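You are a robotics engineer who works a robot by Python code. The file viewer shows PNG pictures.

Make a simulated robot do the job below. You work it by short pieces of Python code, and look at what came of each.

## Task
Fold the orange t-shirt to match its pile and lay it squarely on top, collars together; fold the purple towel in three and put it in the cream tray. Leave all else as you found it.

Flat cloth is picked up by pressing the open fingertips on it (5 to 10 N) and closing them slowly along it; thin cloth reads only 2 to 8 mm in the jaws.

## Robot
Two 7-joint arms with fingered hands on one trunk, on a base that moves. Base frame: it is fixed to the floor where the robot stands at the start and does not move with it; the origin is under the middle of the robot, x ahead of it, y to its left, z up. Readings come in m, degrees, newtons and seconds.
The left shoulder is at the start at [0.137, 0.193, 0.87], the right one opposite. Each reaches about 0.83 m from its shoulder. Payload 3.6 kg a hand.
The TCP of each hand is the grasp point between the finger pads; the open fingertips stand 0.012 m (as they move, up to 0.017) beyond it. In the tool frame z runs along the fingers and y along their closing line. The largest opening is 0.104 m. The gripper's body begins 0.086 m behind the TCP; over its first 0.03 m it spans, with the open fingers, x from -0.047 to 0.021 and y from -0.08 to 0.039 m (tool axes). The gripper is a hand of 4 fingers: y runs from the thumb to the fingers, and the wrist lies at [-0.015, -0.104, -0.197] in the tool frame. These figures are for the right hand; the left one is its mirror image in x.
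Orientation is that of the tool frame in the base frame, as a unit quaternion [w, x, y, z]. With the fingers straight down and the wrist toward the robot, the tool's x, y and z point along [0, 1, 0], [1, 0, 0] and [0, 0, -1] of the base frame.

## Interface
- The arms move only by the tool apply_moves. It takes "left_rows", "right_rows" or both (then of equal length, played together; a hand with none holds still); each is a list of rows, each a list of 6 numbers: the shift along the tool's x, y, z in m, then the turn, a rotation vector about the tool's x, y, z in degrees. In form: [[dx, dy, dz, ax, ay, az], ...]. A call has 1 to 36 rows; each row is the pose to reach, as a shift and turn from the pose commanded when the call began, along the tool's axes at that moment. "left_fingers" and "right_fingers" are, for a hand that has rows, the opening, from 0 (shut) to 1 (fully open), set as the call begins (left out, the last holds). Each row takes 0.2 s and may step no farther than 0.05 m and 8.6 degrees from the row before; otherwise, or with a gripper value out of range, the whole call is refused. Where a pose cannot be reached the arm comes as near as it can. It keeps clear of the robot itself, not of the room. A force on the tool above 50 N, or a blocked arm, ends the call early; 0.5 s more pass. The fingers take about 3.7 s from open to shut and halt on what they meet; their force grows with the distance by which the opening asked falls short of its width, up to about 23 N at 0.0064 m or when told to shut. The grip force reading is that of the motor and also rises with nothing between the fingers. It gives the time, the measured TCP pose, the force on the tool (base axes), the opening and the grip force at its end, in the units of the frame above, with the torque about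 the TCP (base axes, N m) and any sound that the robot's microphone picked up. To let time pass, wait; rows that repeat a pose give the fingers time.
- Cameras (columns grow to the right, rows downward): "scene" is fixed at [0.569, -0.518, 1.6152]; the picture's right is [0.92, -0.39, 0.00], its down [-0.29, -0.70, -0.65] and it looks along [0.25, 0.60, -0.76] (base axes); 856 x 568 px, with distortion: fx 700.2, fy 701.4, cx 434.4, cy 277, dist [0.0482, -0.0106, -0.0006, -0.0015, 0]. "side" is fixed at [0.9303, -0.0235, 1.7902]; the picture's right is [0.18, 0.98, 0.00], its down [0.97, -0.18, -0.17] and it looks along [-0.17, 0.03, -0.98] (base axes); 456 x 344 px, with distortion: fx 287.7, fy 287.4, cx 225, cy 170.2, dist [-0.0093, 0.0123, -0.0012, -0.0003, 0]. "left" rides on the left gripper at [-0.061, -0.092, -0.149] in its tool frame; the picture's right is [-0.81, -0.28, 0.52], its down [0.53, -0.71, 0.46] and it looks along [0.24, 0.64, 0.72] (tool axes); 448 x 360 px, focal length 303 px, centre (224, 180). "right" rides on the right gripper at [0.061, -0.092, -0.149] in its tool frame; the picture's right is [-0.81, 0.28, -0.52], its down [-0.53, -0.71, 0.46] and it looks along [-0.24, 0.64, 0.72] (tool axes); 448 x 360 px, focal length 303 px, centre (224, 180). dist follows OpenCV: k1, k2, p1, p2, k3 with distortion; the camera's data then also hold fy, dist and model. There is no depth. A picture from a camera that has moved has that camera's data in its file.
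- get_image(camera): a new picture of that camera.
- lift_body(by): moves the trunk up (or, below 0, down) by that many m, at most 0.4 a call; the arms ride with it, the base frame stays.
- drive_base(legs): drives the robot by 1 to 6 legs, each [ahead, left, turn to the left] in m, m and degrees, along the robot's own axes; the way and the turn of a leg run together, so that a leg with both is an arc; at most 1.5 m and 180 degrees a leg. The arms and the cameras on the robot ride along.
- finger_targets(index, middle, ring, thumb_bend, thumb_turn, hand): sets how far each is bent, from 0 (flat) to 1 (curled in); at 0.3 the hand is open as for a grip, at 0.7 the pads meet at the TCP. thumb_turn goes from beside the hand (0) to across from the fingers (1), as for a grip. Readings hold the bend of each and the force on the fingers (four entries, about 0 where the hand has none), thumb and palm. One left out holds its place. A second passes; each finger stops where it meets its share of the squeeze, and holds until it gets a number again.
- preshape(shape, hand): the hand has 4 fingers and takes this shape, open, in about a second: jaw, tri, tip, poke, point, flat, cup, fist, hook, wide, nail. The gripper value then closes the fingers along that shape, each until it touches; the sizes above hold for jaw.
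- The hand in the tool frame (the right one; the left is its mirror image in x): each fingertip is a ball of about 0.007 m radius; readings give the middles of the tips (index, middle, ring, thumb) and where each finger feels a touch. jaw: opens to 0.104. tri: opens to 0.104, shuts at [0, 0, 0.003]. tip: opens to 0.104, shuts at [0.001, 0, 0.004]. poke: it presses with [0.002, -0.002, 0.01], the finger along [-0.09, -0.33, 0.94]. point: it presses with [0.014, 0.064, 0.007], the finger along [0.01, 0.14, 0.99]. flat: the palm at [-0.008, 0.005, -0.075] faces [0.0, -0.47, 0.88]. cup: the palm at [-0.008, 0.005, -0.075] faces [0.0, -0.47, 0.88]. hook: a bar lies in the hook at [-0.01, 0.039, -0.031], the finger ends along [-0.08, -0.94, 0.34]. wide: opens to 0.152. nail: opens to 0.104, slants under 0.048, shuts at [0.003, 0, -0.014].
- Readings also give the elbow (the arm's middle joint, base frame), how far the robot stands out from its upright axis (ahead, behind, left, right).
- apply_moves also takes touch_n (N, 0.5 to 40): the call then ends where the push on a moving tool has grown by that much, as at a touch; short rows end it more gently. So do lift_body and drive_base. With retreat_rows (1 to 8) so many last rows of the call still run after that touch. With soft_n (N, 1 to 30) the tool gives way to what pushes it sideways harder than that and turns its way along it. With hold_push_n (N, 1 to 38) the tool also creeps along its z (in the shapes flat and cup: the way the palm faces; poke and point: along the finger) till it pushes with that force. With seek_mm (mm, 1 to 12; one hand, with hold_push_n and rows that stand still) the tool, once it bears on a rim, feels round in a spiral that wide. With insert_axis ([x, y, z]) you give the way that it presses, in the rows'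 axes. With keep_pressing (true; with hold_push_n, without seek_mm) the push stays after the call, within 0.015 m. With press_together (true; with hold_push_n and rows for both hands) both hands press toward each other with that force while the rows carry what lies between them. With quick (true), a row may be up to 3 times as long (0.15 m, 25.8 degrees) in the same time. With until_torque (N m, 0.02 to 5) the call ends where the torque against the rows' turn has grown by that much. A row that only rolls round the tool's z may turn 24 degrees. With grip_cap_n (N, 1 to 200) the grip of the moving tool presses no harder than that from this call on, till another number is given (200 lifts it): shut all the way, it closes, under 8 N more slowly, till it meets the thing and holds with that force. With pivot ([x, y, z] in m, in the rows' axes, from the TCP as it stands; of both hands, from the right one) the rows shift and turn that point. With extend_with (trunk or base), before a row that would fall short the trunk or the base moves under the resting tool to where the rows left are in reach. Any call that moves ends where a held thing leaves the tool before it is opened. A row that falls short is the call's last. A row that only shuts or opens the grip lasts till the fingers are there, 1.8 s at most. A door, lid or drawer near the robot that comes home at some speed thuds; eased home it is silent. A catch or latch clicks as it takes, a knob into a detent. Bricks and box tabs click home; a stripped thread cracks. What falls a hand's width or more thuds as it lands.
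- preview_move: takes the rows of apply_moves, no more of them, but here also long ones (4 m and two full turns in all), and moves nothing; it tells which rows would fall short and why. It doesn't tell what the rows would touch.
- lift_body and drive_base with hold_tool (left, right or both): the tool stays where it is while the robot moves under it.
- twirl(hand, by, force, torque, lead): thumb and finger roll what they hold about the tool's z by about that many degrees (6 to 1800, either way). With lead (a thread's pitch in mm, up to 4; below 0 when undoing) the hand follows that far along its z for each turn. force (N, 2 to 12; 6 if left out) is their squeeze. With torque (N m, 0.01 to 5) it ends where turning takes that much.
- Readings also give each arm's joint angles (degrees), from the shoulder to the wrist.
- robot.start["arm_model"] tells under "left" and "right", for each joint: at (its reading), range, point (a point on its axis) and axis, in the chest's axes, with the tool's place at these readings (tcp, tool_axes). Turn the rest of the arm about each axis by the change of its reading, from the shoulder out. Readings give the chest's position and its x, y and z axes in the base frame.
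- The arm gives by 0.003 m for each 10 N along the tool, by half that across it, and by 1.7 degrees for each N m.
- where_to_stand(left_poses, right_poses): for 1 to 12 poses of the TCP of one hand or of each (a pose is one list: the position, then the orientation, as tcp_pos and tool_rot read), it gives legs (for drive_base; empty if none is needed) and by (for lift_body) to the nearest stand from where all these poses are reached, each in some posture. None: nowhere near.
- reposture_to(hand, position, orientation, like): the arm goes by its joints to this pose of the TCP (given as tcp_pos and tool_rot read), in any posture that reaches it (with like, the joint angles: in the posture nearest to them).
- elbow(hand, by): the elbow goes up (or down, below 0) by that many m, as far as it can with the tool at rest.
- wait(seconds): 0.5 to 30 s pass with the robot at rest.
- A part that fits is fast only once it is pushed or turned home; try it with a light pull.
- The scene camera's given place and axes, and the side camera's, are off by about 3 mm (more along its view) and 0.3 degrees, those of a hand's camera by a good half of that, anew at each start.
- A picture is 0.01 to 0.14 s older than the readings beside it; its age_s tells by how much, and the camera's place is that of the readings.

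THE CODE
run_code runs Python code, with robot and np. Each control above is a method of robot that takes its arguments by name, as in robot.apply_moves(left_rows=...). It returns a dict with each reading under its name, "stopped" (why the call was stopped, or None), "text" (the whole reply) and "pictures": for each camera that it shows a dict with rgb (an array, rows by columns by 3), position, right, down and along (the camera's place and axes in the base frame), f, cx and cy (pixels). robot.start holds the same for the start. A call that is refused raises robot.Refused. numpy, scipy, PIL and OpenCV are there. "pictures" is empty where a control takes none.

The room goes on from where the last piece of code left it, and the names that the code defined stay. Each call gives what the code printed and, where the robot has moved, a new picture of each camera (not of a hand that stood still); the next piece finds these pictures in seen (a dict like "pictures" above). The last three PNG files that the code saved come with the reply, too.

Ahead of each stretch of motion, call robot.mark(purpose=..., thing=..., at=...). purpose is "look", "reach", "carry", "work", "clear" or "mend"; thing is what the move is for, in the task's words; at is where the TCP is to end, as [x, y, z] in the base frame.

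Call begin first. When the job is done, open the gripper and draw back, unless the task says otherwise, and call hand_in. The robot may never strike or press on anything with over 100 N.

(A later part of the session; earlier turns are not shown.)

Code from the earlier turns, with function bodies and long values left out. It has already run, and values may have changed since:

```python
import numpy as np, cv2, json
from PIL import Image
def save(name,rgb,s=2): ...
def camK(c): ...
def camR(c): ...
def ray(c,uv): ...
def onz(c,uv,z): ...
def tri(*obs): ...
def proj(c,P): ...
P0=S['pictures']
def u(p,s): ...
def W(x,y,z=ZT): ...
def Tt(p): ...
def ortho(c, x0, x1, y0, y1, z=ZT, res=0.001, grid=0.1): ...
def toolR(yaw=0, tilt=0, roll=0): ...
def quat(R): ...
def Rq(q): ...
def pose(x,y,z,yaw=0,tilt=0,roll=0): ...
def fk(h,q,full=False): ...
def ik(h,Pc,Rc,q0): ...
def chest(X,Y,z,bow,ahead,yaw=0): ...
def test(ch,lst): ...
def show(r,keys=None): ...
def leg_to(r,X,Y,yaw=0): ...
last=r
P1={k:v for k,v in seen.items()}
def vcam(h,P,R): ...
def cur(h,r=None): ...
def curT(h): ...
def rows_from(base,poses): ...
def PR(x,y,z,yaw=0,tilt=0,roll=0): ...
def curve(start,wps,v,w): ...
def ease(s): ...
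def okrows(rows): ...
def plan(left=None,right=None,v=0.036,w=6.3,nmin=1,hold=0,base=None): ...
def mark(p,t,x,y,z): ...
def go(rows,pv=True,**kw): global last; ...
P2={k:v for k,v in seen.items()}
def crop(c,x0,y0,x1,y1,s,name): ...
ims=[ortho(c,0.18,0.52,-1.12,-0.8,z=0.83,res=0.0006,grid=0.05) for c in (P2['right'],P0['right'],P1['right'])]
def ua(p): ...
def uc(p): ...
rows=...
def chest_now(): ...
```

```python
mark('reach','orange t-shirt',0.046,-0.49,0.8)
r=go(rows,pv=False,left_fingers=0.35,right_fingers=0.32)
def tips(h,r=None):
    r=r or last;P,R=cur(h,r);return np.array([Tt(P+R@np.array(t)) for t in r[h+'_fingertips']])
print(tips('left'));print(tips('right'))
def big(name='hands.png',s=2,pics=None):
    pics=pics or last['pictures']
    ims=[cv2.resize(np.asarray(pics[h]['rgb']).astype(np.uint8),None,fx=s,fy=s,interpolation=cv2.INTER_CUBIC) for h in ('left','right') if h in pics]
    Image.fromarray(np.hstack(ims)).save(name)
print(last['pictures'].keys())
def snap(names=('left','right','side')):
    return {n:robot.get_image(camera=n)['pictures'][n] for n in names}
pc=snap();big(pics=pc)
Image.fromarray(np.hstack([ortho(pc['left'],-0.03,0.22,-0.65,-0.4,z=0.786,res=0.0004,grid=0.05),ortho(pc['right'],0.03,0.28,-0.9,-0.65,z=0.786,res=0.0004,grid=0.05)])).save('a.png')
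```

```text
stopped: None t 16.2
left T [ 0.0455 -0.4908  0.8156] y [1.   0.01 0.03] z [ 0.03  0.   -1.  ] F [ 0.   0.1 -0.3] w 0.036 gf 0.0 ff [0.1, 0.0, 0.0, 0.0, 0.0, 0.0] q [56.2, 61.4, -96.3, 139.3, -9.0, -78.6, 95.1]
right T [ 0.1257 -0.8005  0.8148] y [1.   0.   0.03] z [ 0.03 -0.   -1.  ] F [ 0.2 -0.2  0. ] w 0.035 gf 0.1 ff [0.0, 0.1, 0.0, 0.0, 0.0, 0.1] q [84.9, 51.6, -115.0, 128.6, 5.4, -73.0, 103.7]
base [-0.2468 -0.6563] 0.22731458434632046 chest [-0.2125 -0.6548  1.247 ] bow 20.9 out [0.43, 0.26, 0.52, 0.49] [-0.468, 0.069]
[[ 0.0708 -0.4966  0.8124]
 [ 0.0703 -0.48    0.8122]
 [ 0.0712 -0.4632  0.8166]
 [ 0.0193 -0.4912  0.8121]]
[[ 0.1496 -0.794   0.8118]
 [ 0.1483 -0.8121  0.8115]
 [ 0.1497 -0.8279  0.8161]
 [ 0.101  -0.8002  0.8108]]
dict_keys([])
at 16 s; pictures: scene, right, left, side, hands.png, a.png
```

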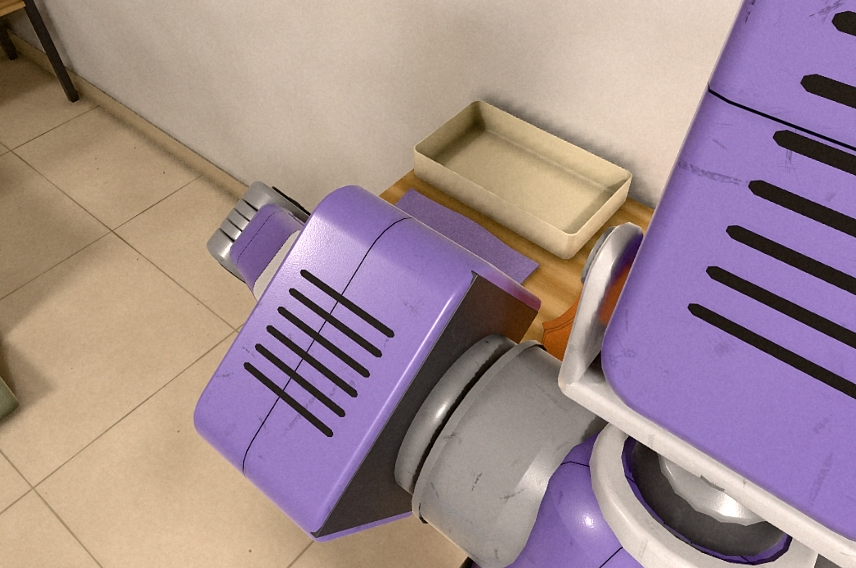

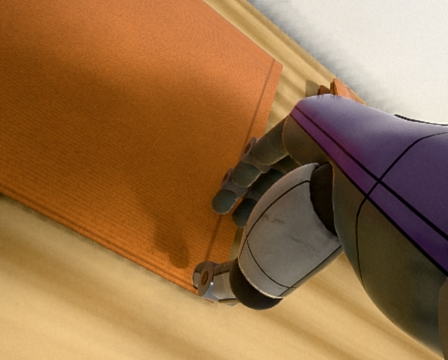

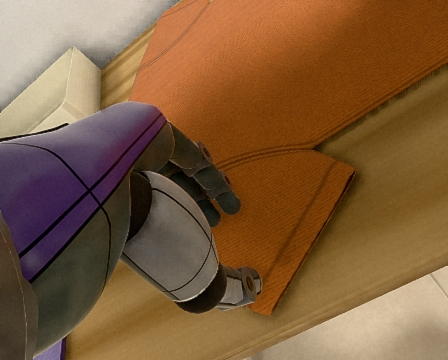

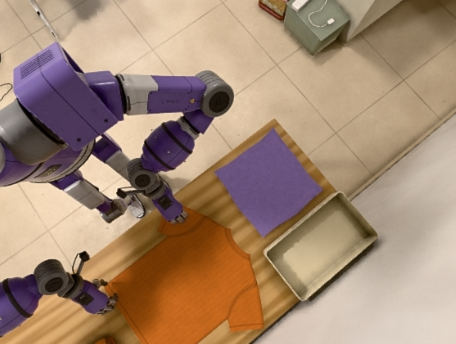

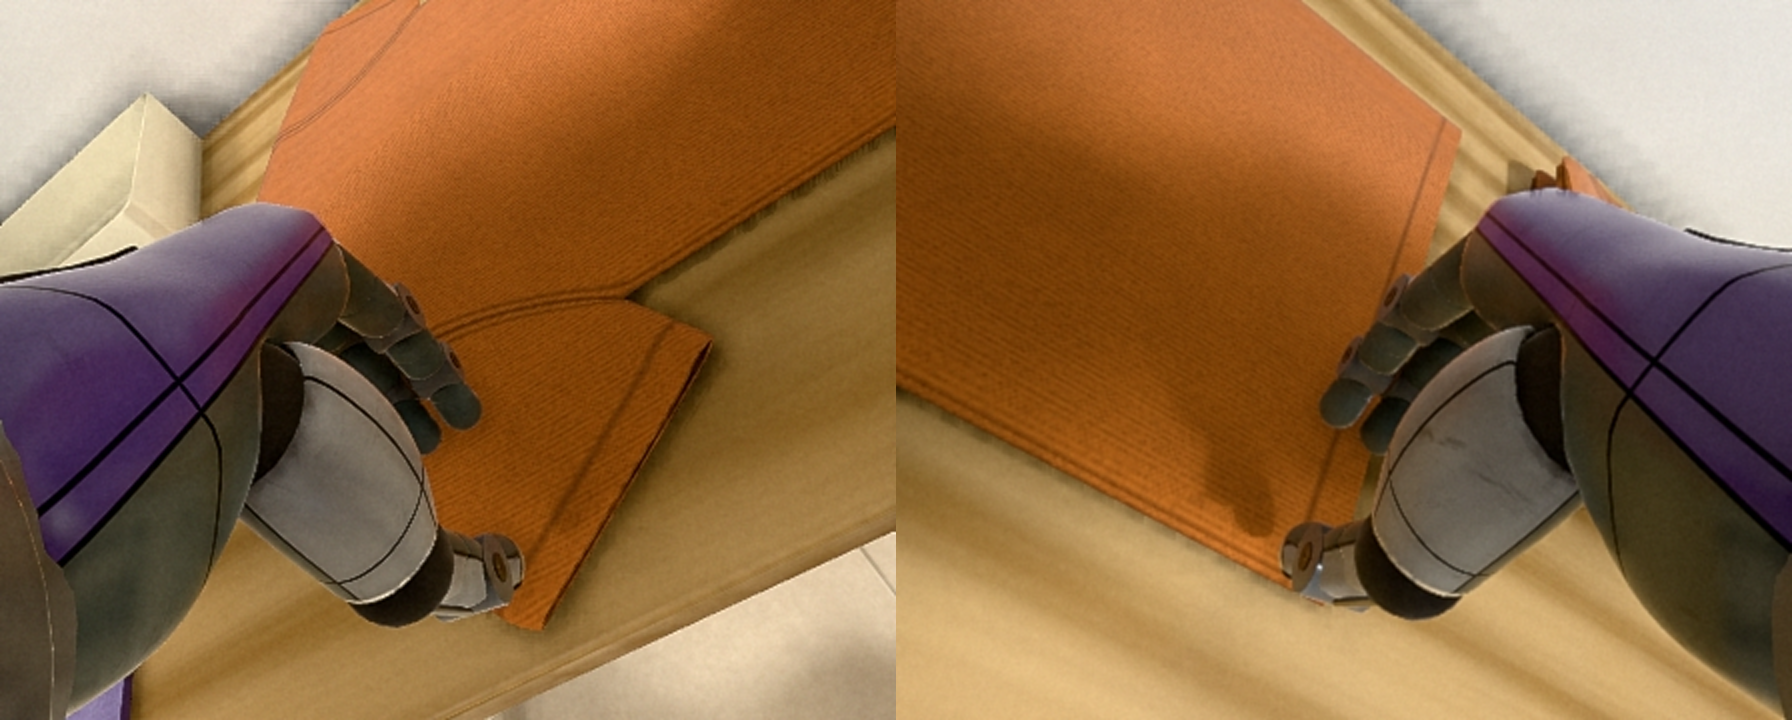

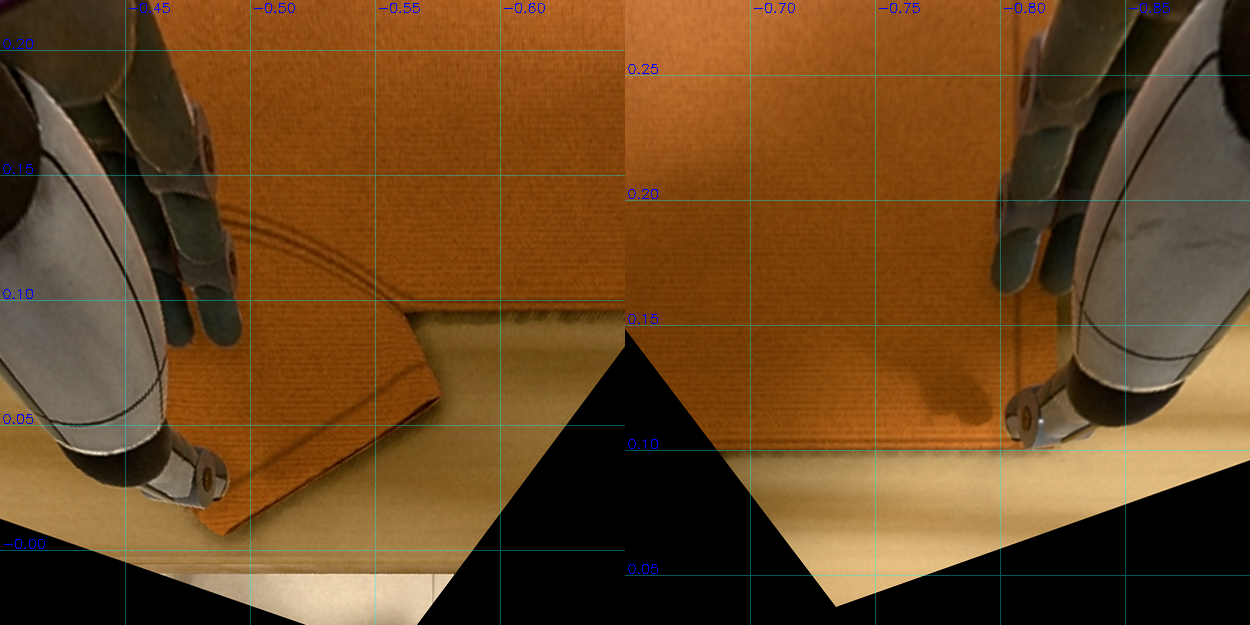

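```python
rows=plan(left=[PR(0.0455,-0.491,0.792,0,1.5)],right=[PR(0.128,-0.802,0.792,0,1.5)],v=0.005)
r=go(rows,pv=False,touch_n=3)
print(r['text'][:400]);print(tips('left'));print(tips('right'))
z6=[[0.]*6]
r=go(dict(left_rows=z6*4,right_rows=z6*4),pv=False,hold_push_n=7)
print(r['text']);print(tips('left'));print(tips('right'))
```

```text
stopped: stopped in row 5 (right hand): the force on the tool changed by as much as was asked; the commanded pose now lies on the row's line, as far along as the tool got t 18.0
left T [ 0.045  -0.4911  0.7941] y [ 1.   -0.    0.03] z [ 0.03  0.   -1.  ] F [0.2 0.4 1.3] w 0.0363 gf 0.1 ff [0.0, 0.1, 0.0, 0.0, 0.1, 0.1] q [55.6, 59.9, -98.3, 135.0, -11.1, -75.9, 96.8]
right T [ 0.128  -0.8024  0.7936] y [ 1.   -0.    0.02] z [ 0.02  0.   -1.  ] F [-0.  -0.1  2.1] w 0.0325 gf 0.1 ff [0.0, 0.0, 0.0, 0.0, 0.0, 0.1] q [82.2, 50.4, -115.1, 124.5, 3.2, -70.6, 104.8]
base [-0.2468 -0.6563] 0.22731458434632046 chest [-0.2133 -0.6549  1.248 ] bow 20.8 out [0.43, 0.26, 0.51, 0.49] [-0.468, 0.068]
t: 18.0
left_tcp_pos: [0.8629, -0.1902, 0.7941]
left_tool_rot: [0.006, 0.519, 0.854, 0.011]
left_force: [0.0, 0.4, 1.3]
left_ft_torque: [-0.02, -0.03, -0.02]
left_grip_width: 0.0363
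left_grip_force: 0.1
left_shape: jaw
left_bend: [0.56, 0.56, 0.56, 0.55, 1.0]
left_finger forces: [0.0, 0.1, 0.0, 0.0, 0.1, 0.1]
left_fingertips: [[-0.006, 0.0251, 0.0039], [0.0106, 0.0247, 0.0041], [0.0274, 0.0259, -0
[[ 0.0702 -0.4971  0.7908]
 [ 0.0698 -0.4805  0.7906]
 [ 0.071  -0.4637  0.7951]
 [ 0.0188 -0.4913  0.7906]]
[[ 0.1518 -0.796   0.7906]
 [ 0.152  -0.8142  0.7905]
 [ 0.1519 -0.8299  0.7949]
 [ 0.1036 -0.8024  0.7898]]
stopped: None t 19.3
left T [ 0.0452 -0.491   0.7938] y [ 1.   -0.    0.02] z [ 0.02  0.   -1.  ] F [-0.1  1.1  7. ] w 0.0353 gf 0.0 ff [0.0, 0.0, 0.1, 0.0, 0.2, 0.1] q [55.6, 59.9, -98.2, 134.9, -10.9, -75.8, 96.6]
right T [ 0.1285 -0.8022  0.7927] y [ 1.   -0.    0.03] z [ 0.03  0.   -1.  ] F [-0.3  0.8  3.5] w 0.0357 gf 2.7 ff [0.0, 0.1, 0.0, 0.0, 0.0, 0.0] q [82.1, 50.4, -115.0, 124.2, 3.3, -70.3, 104.7]
base [-0.2468 -0.6563] 0.22731458434632046 chest [-0.2134 -0.6548  1.2479] bow 20.8 out [0.43, 0.26, 0.51, 0.49] [-0.468, 0.068]
t: 19.3
left_tcp_pos: [0.863, -0.1901, 0.7938]
left_tool_rot: [0.005, 0.519, 0.854, 0.01]
left_force: [-0.6, 0.9, 7.0]
left_mean force: [-0.22, 0.77, 6.13]
left_ft_torque: [-0.08, 0.09, -0.02]
left_grip_width: 0.0353
left_grip_force: 0.0
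left_shape: jaw
left_bend: [0.56, 0.56, 0.56, 0.56, 1.0]
left_finger forces: [0.0, 0.0, 0.1, 0.0, 0.2, 0.1]
left_fingertips: [[-0.006, 0.0251, 0.0039], [0.0106, 0.0247, 0.0041], [0.0274, 0.0259, -0.0003], [-0.0003, -0.0263, 0.0028]]
left_joint angles: [55.6, 59.9, -98.2, 134.9, -10.9, -75.8, 96.6]
left_elbow: [0.608, -0.002, 1.089]
right_tcp_pos: [1.0805, -0.4277, 0.7927]
right_tool_rot: [0.006, 0.52, 0.854, 0.011]
right_force: [-0.6, 0.6, 3.5]
right_mean force: [-0.53, 0.08, 5.35]
right_ft_torque: [-0.03, -0.03, 0.0]
right_grip_width: 0.0357
right_grip_force: 2.7
right_shape: jaw
right_bend: [0.58, 0.58, 0.57, 0.55, 1.0]
right_finger forces: [0.0, 0.1, 0.0, 0.0, 0.0, 0.0]
right_fingertips: [[0.0065, 0.0238, 0.0036], [-0.0106, 0.0233, 0.0046], [-0.0274, 0.024, -0.0007], [0.0005, -0.0252, 0.0016]]
right_joint angles: [82.1, 50.4, -115.0, 124.2, 3.3, -70.3, 104.7]
right_elbow: [1.084, -0.729, 1.125]
left joints allow a turn about the tool's z of: [80.0, -50.0]
right joints allow a turn about the tool's z of: [90.0, -70.0]
trunk travel left (down, up): [-0.468, 0.068]
robot x, y, heading: [0.6802, -0.4715, 27.7]
stands out: [0.43, 0.26, 0.51, 0.49]
chest position: [0.7091, -0.4547, 1.2479]
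chest axes: [[0.8289, 0.4326, -0.3548], [-0.4627, 0.8865, 0.0], [0.3145, 0.1642, 0.935]]
[[ 0.0704 -0.497   0.7904]
 [ 0.07   -0.4804  0.7903]
 [ 0.0711 -0.4636  0.7947]
 [ 0.0189 -0.4913  0.7904]]
[[ 0.1524 -0.7957  0.7897]
 [ 0.1519 -0.8128  0.7887]
 [ 0.1524 -0.8296  0.794 ]
 [ 0.1034 -0.8016  0.7905]]
at 19 s; pictures: scene, right, left, side
```

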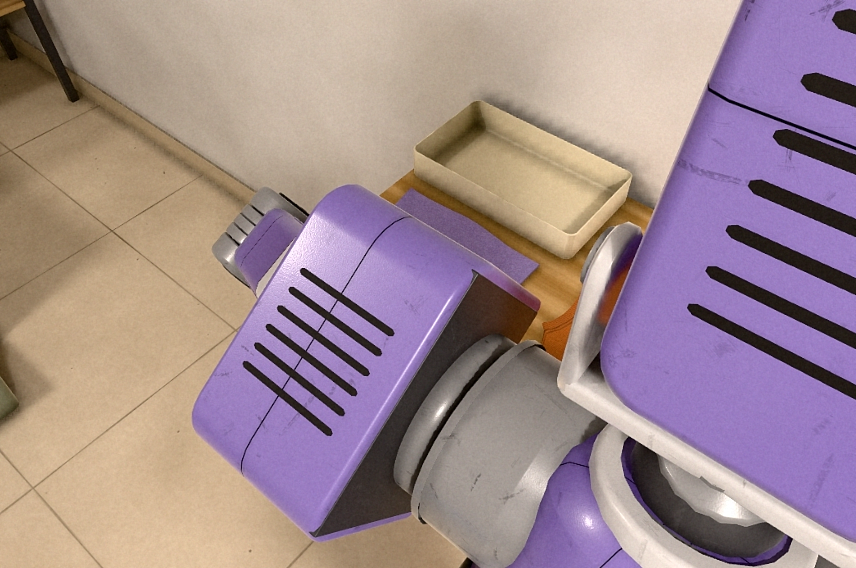

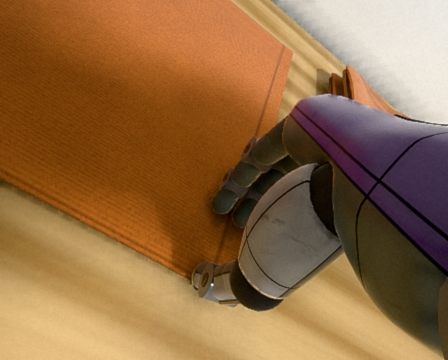

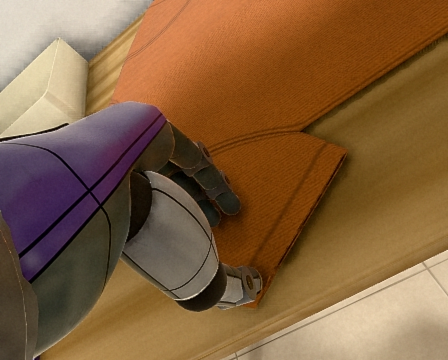

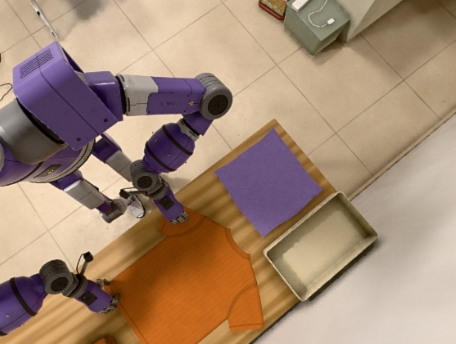

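```python
ZC=0.7935
def pinch_rows(shift,n=6,hold=3,lead=0):
    return [[0.]*6]*lead+[[0.,shift*(i+1)/n,0.,0.,0.,0.] for i in range(n)]+[[0.,shift,0.,0.,0.,0.]]*hold
r=go(dict(left_rows=pinch_rows(0.014),right_rows=pinch_rows(0.014)),pv=False,hold_push_n=7,left_fingers=0,right_fingers=0)
print(tips('left'));print(tips('right'))
pc=snap()
def zoom(pics,name='z.png',s=4):
    ims=[]
    for h in ('left','right'):
        if h in pics: ims.append(cv2.resize(np.asarray(pics[h]['rgb'])[110:360,(150 if h=='left' else 78):(370 if h=='left' else 298)].astype(np.uint8),None,fx=s,fy=s,interpolation=cv2.INTER_CUBIC))
    Image.fromarray(np.hstack(ims)).save(name)
zoom(pc)
```

```text
stopped: None t 21.6
left T [ 0.0589 -0.4916  0.7937] y [ 1.   -0.    0.02] z [ 0.02  0.   -1.  ] F [-1.5  0.2  5.8] w 0.0 gf 22.3 ff [0.0, 0.0, 0.0, 0.0, 0.0, 0.0] q [56.8, 59.4, -96.8, 133.4, -8.4, -74.4, 95.6]
right T [ 0.1428 -0.8012  0.7925] y [1.   0.   0.03] z [ 0.03  0.   -1.  ] F [-0.1  0.6  5. ] w 0.0071 gf 23.1 ff [0.0, 0.0, 0.1, 0.1, 0.0, 0.1] q [82.6, 49.7, -113.8, 122.0, 4.7, -68.7, 103.6]
base [-0.2468 -0.6563] 0.22731458434632046 chest [-0.2137 -0.6548  1.248 ] bow 20.8 out [0.44, 0.26, 0.51, 0.48] [-0.468, 0.068]
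[[ 0.0613 -0.4971  0.7907]
 [ 0.0584 -0.4795  0.79  ]
 [ 0.0592 -0.4644  0.7928]
 [ 0.0488 -0.4912  0.7892]]
[[ 0.153  -0.7966  0.7881]
 [ 0.1502 -0.8121  0.7897]
 [ 0.1476 -0.8279  0.7925]
 [ 0.1392 -0.7994  0.7929]]
at 22 s; pictures: scene, right, left, side, z.png
```

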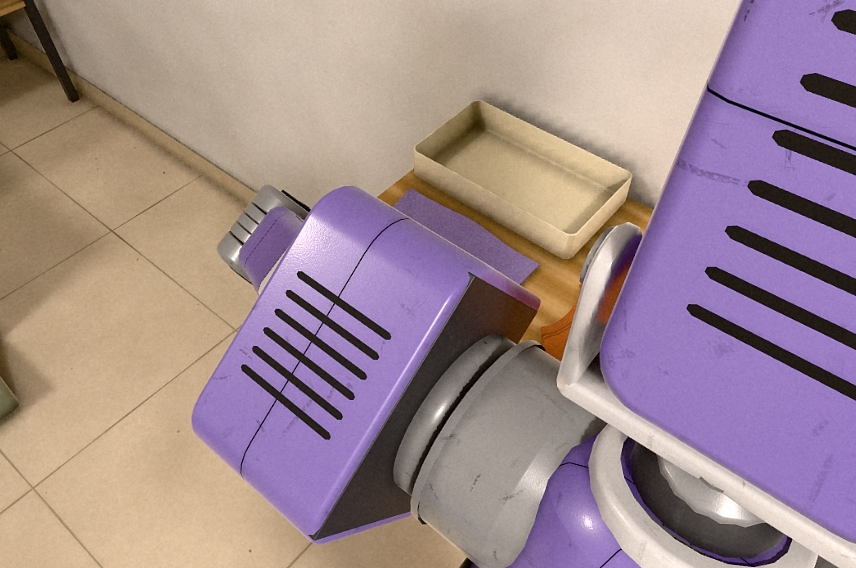

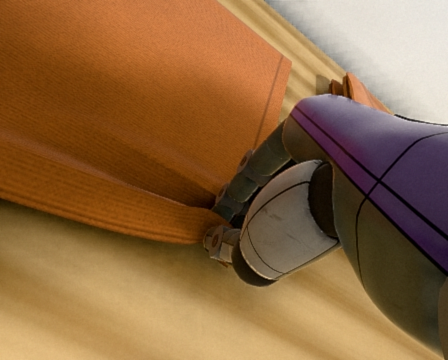

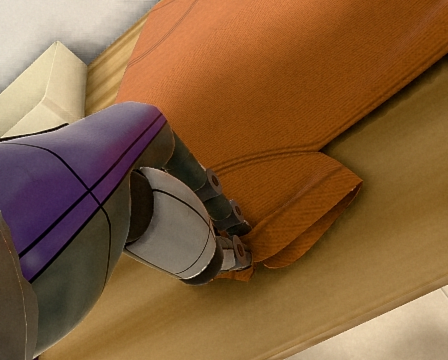

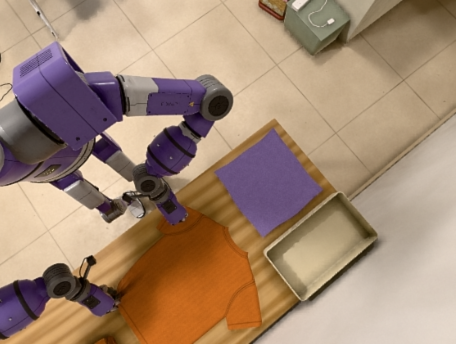

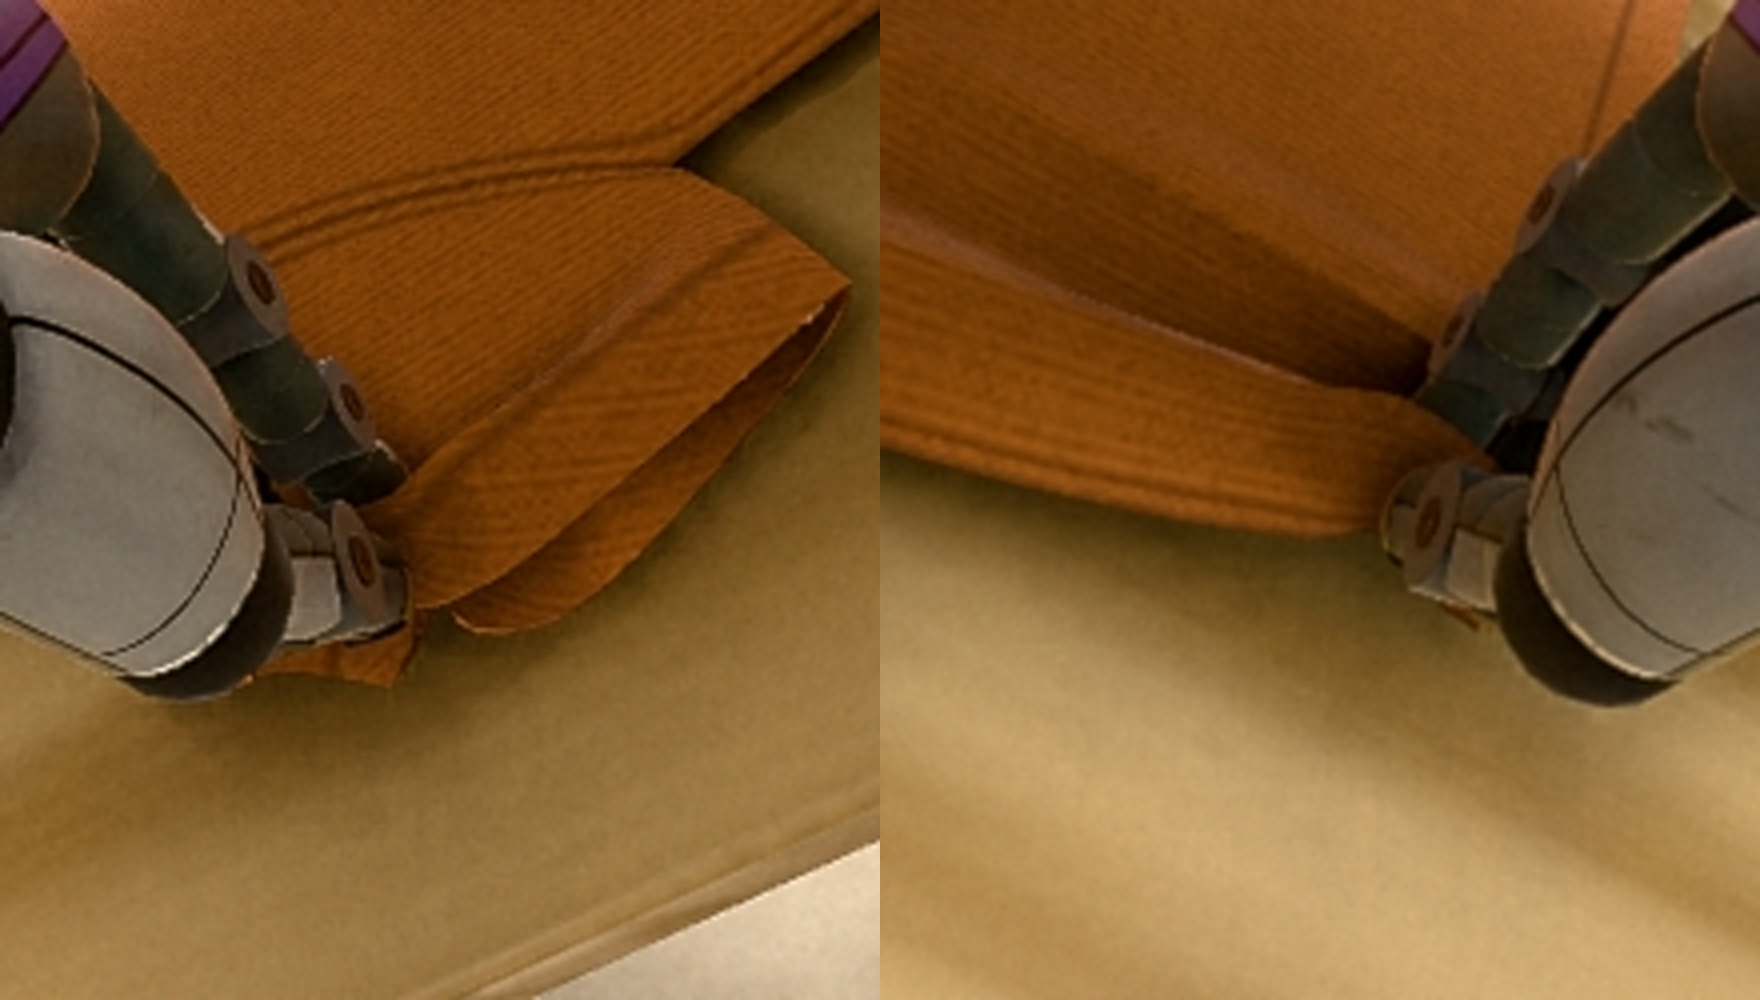

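```python
def so(pc,name='a.png',z=0.786,x0=-0.05,x1=0.56,y0=-0.9,y1=-0.3,cam='side',res=0.0007):
    Image.fromarray(ortho(pc[cam],x0,x1,y0,y1,z=z,res=res,grid=0.05)).save(name)
a=ortho(pc['side'],-0.05,0.56,-0.9,-0.3,z=0.786,res=0.0007,grid=0.05);b=ortho(P0['side'],-0.05,0.56,-0.9,-0.3,z=0.786,res=0.0007,grid=0.05)
Image.fromarray(np.hstack([a,b])).save('a.png')
a=ortho(pc['left'],-0.05,0.56,-0.9,-0.3,z=0.785,res=0.0007,grid=0.05);b=ortho(pc['right'],-0.05,0.56,-0.9,-0.3,z=0.785,res=0.0007,grid=0.05)
Image.fromarray(np.hstack([a,b])).save('b.png')
```

```text
at 22 s; pictures: a.png, b.png
```

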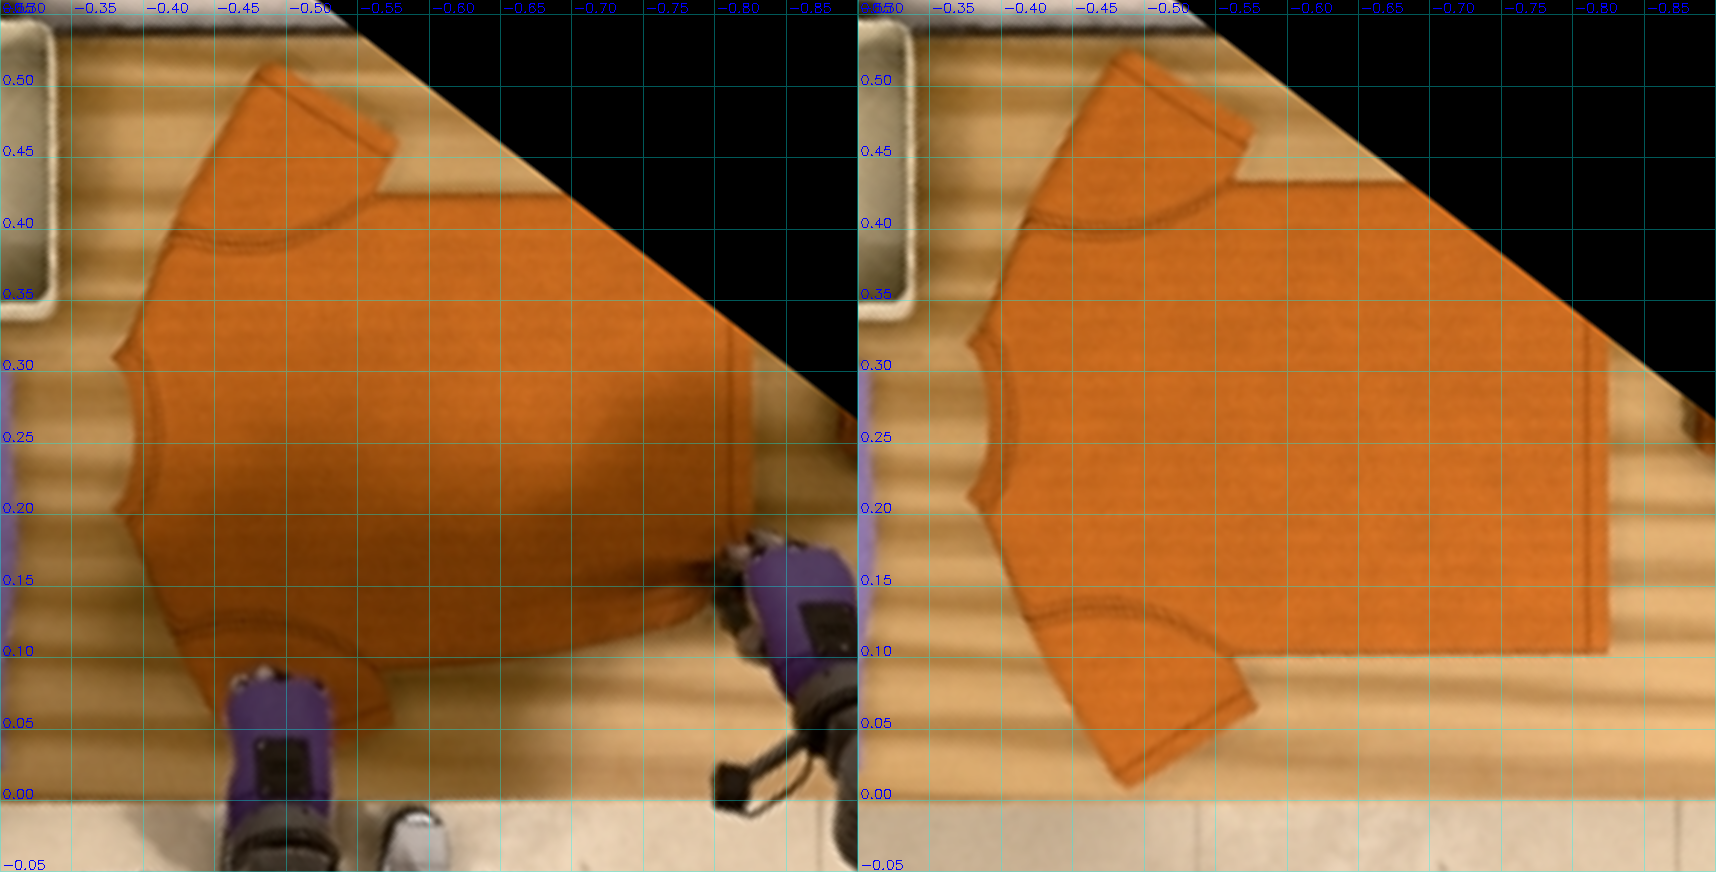

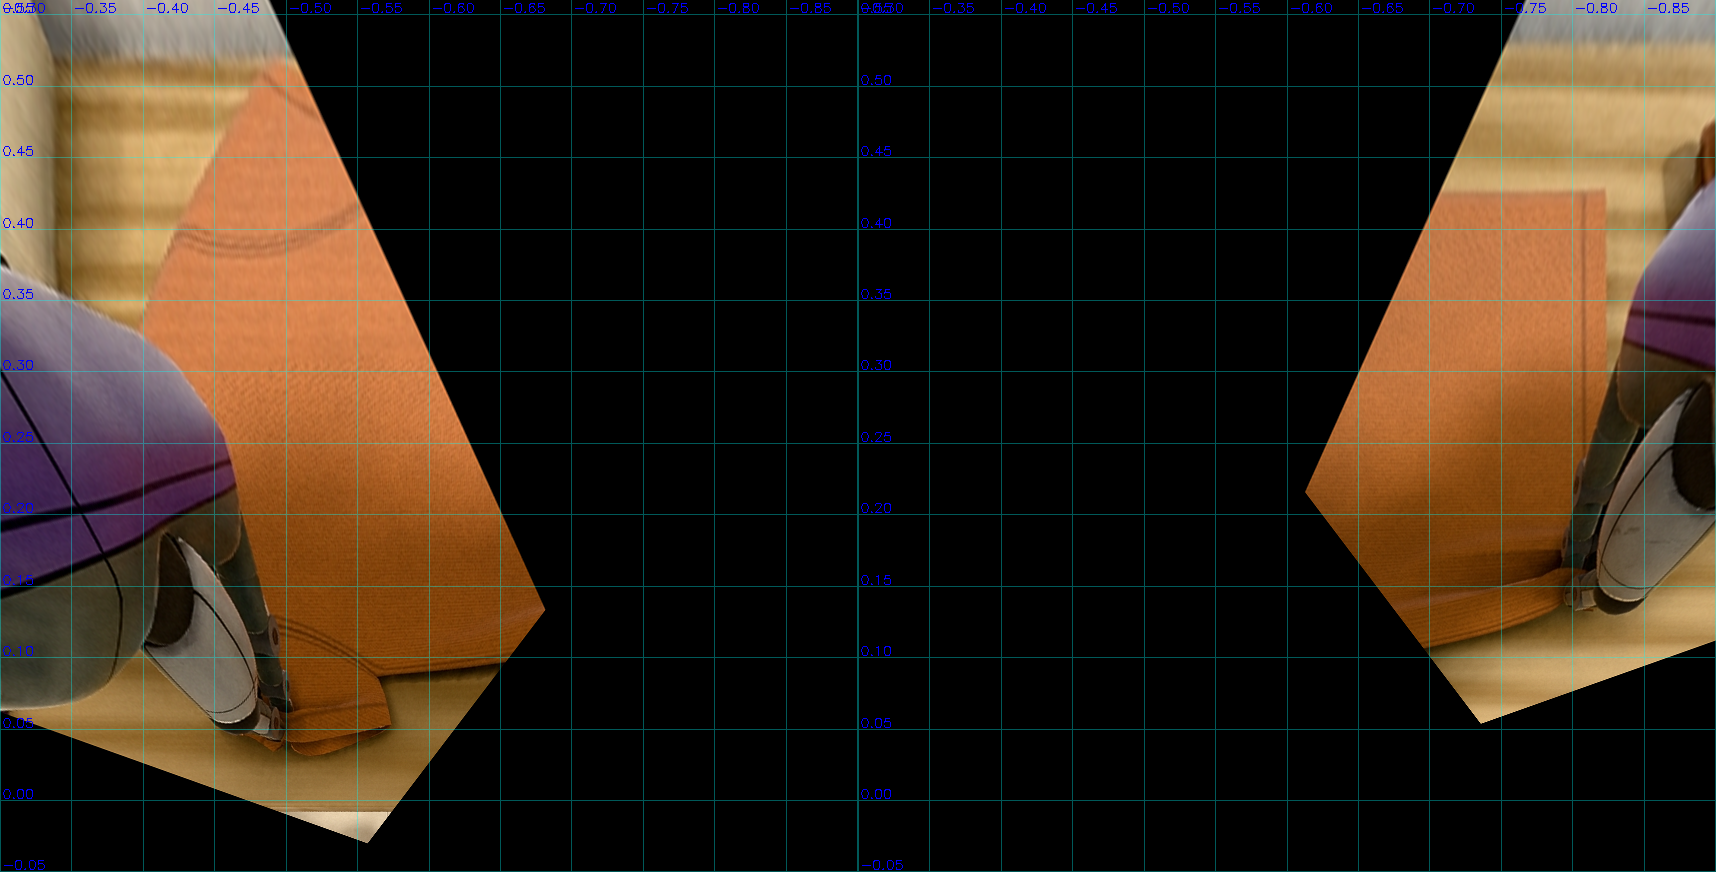

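```python
mark('work','orange t-shirt',0.278,-0.491,0.812)
rows=plan(left=[PR(0.085,-0.491,0.835,0,-6),PR(0.13,-0.491,0.872,0,-16),PR(0.18,-0.491,0.885,0,-26),PR(0.235,-0.491,0.868,0,-35)],
          right=[PR(0.152,-0.802,0.812,0,-6),PR(0.168,-0.803,0.83,0,-16),PR(0.184,-0.803,0.84,0,-26),PR(0.196,-0.803,0.836,0,-35)],v=0.022,w=4)
r=go(rows)
pc=snap()
def views(pc,x0=-0.05,x1=0.56,y0=-0.9,y1=-0.3,z=0.787,name='a.png',res=0.0007):
    Image.fromarray(ortho(pc['side'],x0,x1,y0,y1,z=z,res=res,grid=0.05)).save(name)
    big(pics=pc)
views(pc)
```

```text
stopped: None t 24.6
left T [ 0.2353 -0.4909  0.8668] y [ 0.82 -0.   -0.58] z [-0.58 -0.   -0.82] F [ 0.2 -0.2 -0.5] w 0.0 gf 23.2 ff [0.0, 0.0, 0.0, 0.1, 0.0, 0.0] q [86.4, 38.4, -80.8, 84.7, 70.4, -80.7, 46.2]
right T [ 0.1964 -0.8041  0.833 ] y [ 0.82  0.   -0.58] z [-0.58 -0.   -0.82] F [ 0.  -0.1 -0.1] w 0.0062 gf 22.7 ff [0.0, 0.0, 0.0, 0.0, 0.1, 0.1] q [99.1, 38.8, -107.9, 92.0, 77.3, -64.5, 57.7]
base [-0.2468 -0.6563] 0.22731458434632046 chest [-0.213  -0.6549  1.248 ] bow 20.8 out [0.56, 0.26, 0.44, 0.44] [-0.468, 0.068]
at 25 s; pictures: scene, right, left, side, a.png, hands.png
```

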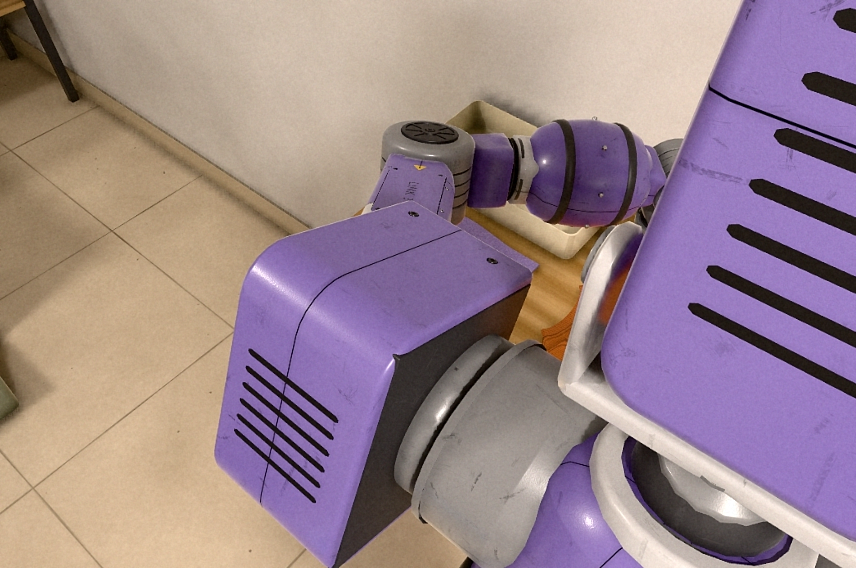

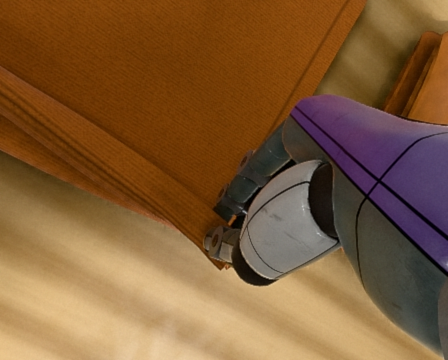

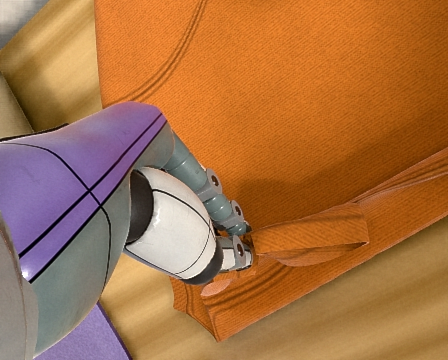

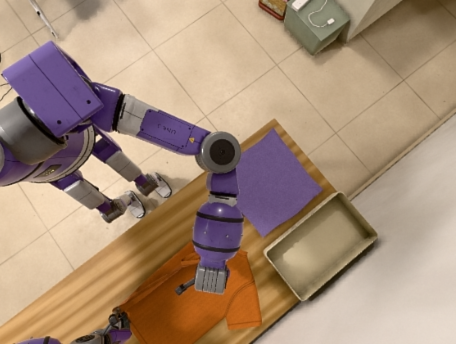

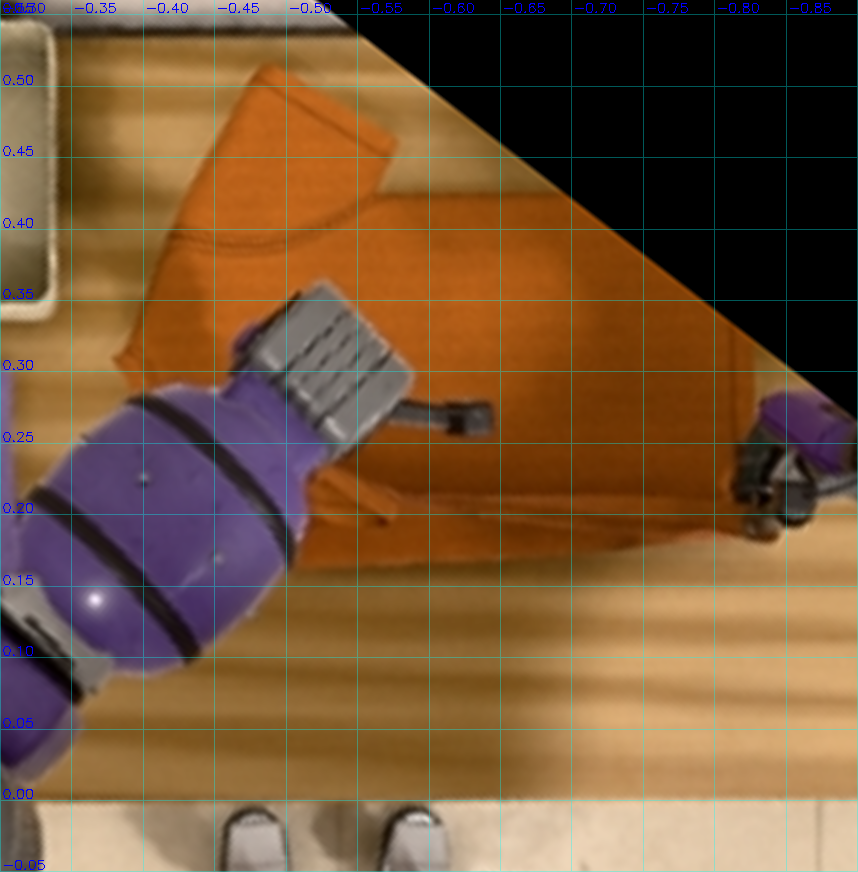

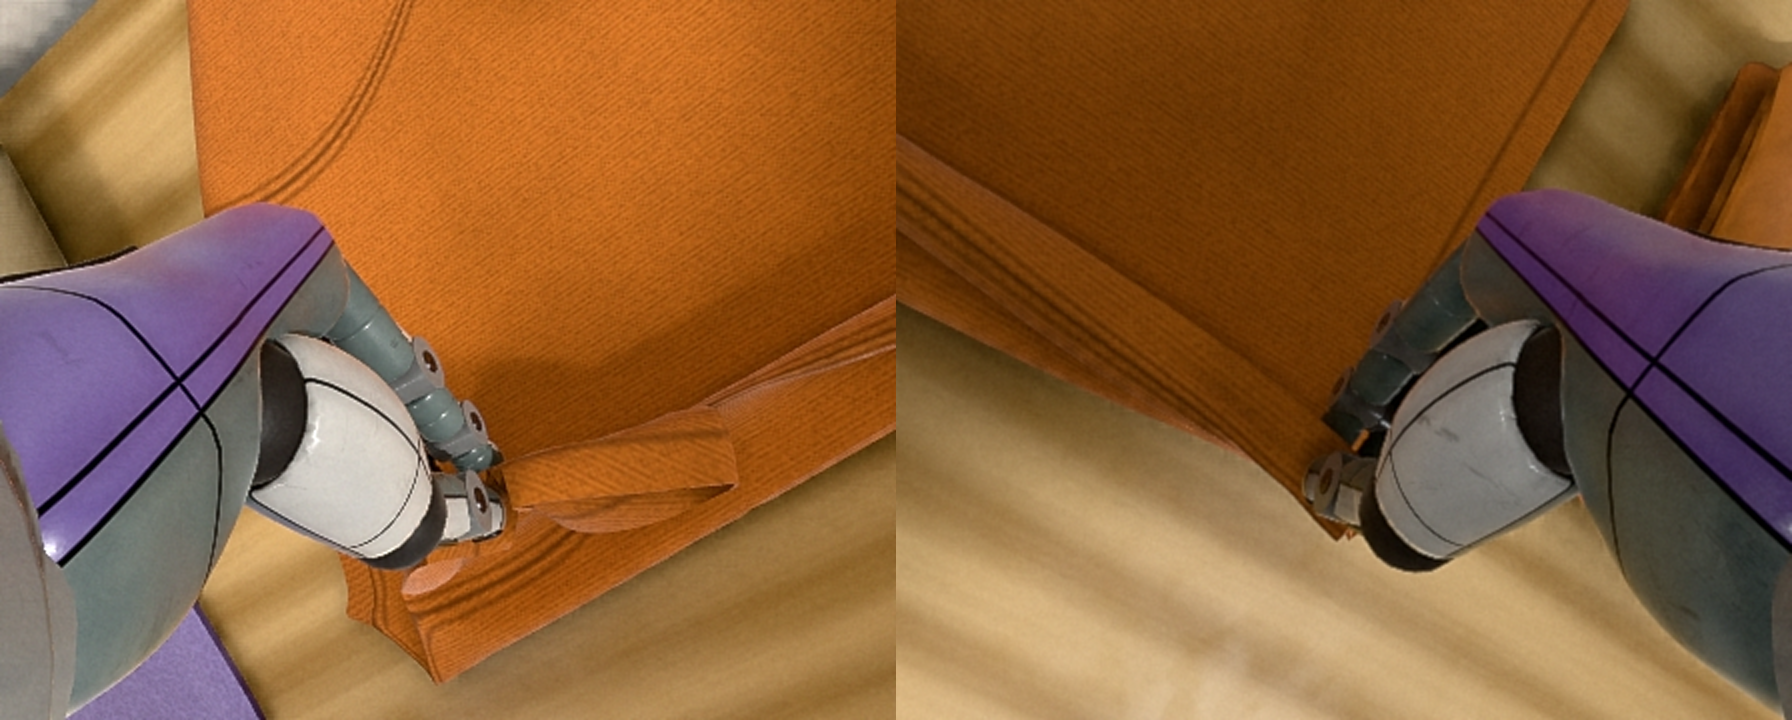

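```python
rows=plan(left=[PR(0.266,-0.491,0.842,0,-44),PR(0.285,-0.491,0.812,0,-50)],
          right=[PR(0.203,-0.803,0.823,0,-44),PR(0.206,-0.803,0.810,0,-50)],v=0.018,w=4)
r=go(rows)
pc=snap();views(pc)
```

```text
stopped: None t 26.3
left T [ 0.2836 -0.4908  0.8146] y [ 0.65 -0.   -0.76] z [-0.76  0.01 -0.65] F [-0.4 -0.   0. ] w 0.0 gf 23.1 ff [0.1, 0.0, 0.0, 0.0, 0.0, 0.1] q [87.8, 8.2, -80.0, 20.4, 78.1, -83.0, 11.6]
right T [ 0.2052 -0.803   0.8099] y [ 0.64  0.   -0.77] z [-0.77  0.   -0.64] F [ 0.4 -0.4  0.3] w 0.0062 gf 22.7 ff [0.0, 0.0, 0.0, 0.0, 0.0, 0.0] q [93.5, 27.9, -104.5, 66.4, 93.4, -73.4, 38.5]
base [-0.2468 -0.6563] 0.22731458434632046 chest [-0.2132 -0.6548  1.248 ] bow 20.8 out [0.66, 0.26, 0.27, 0.39] [-0.468, 0.068]
at 27 s; pictures: scene, right, left, side, a.png, hands.png
```

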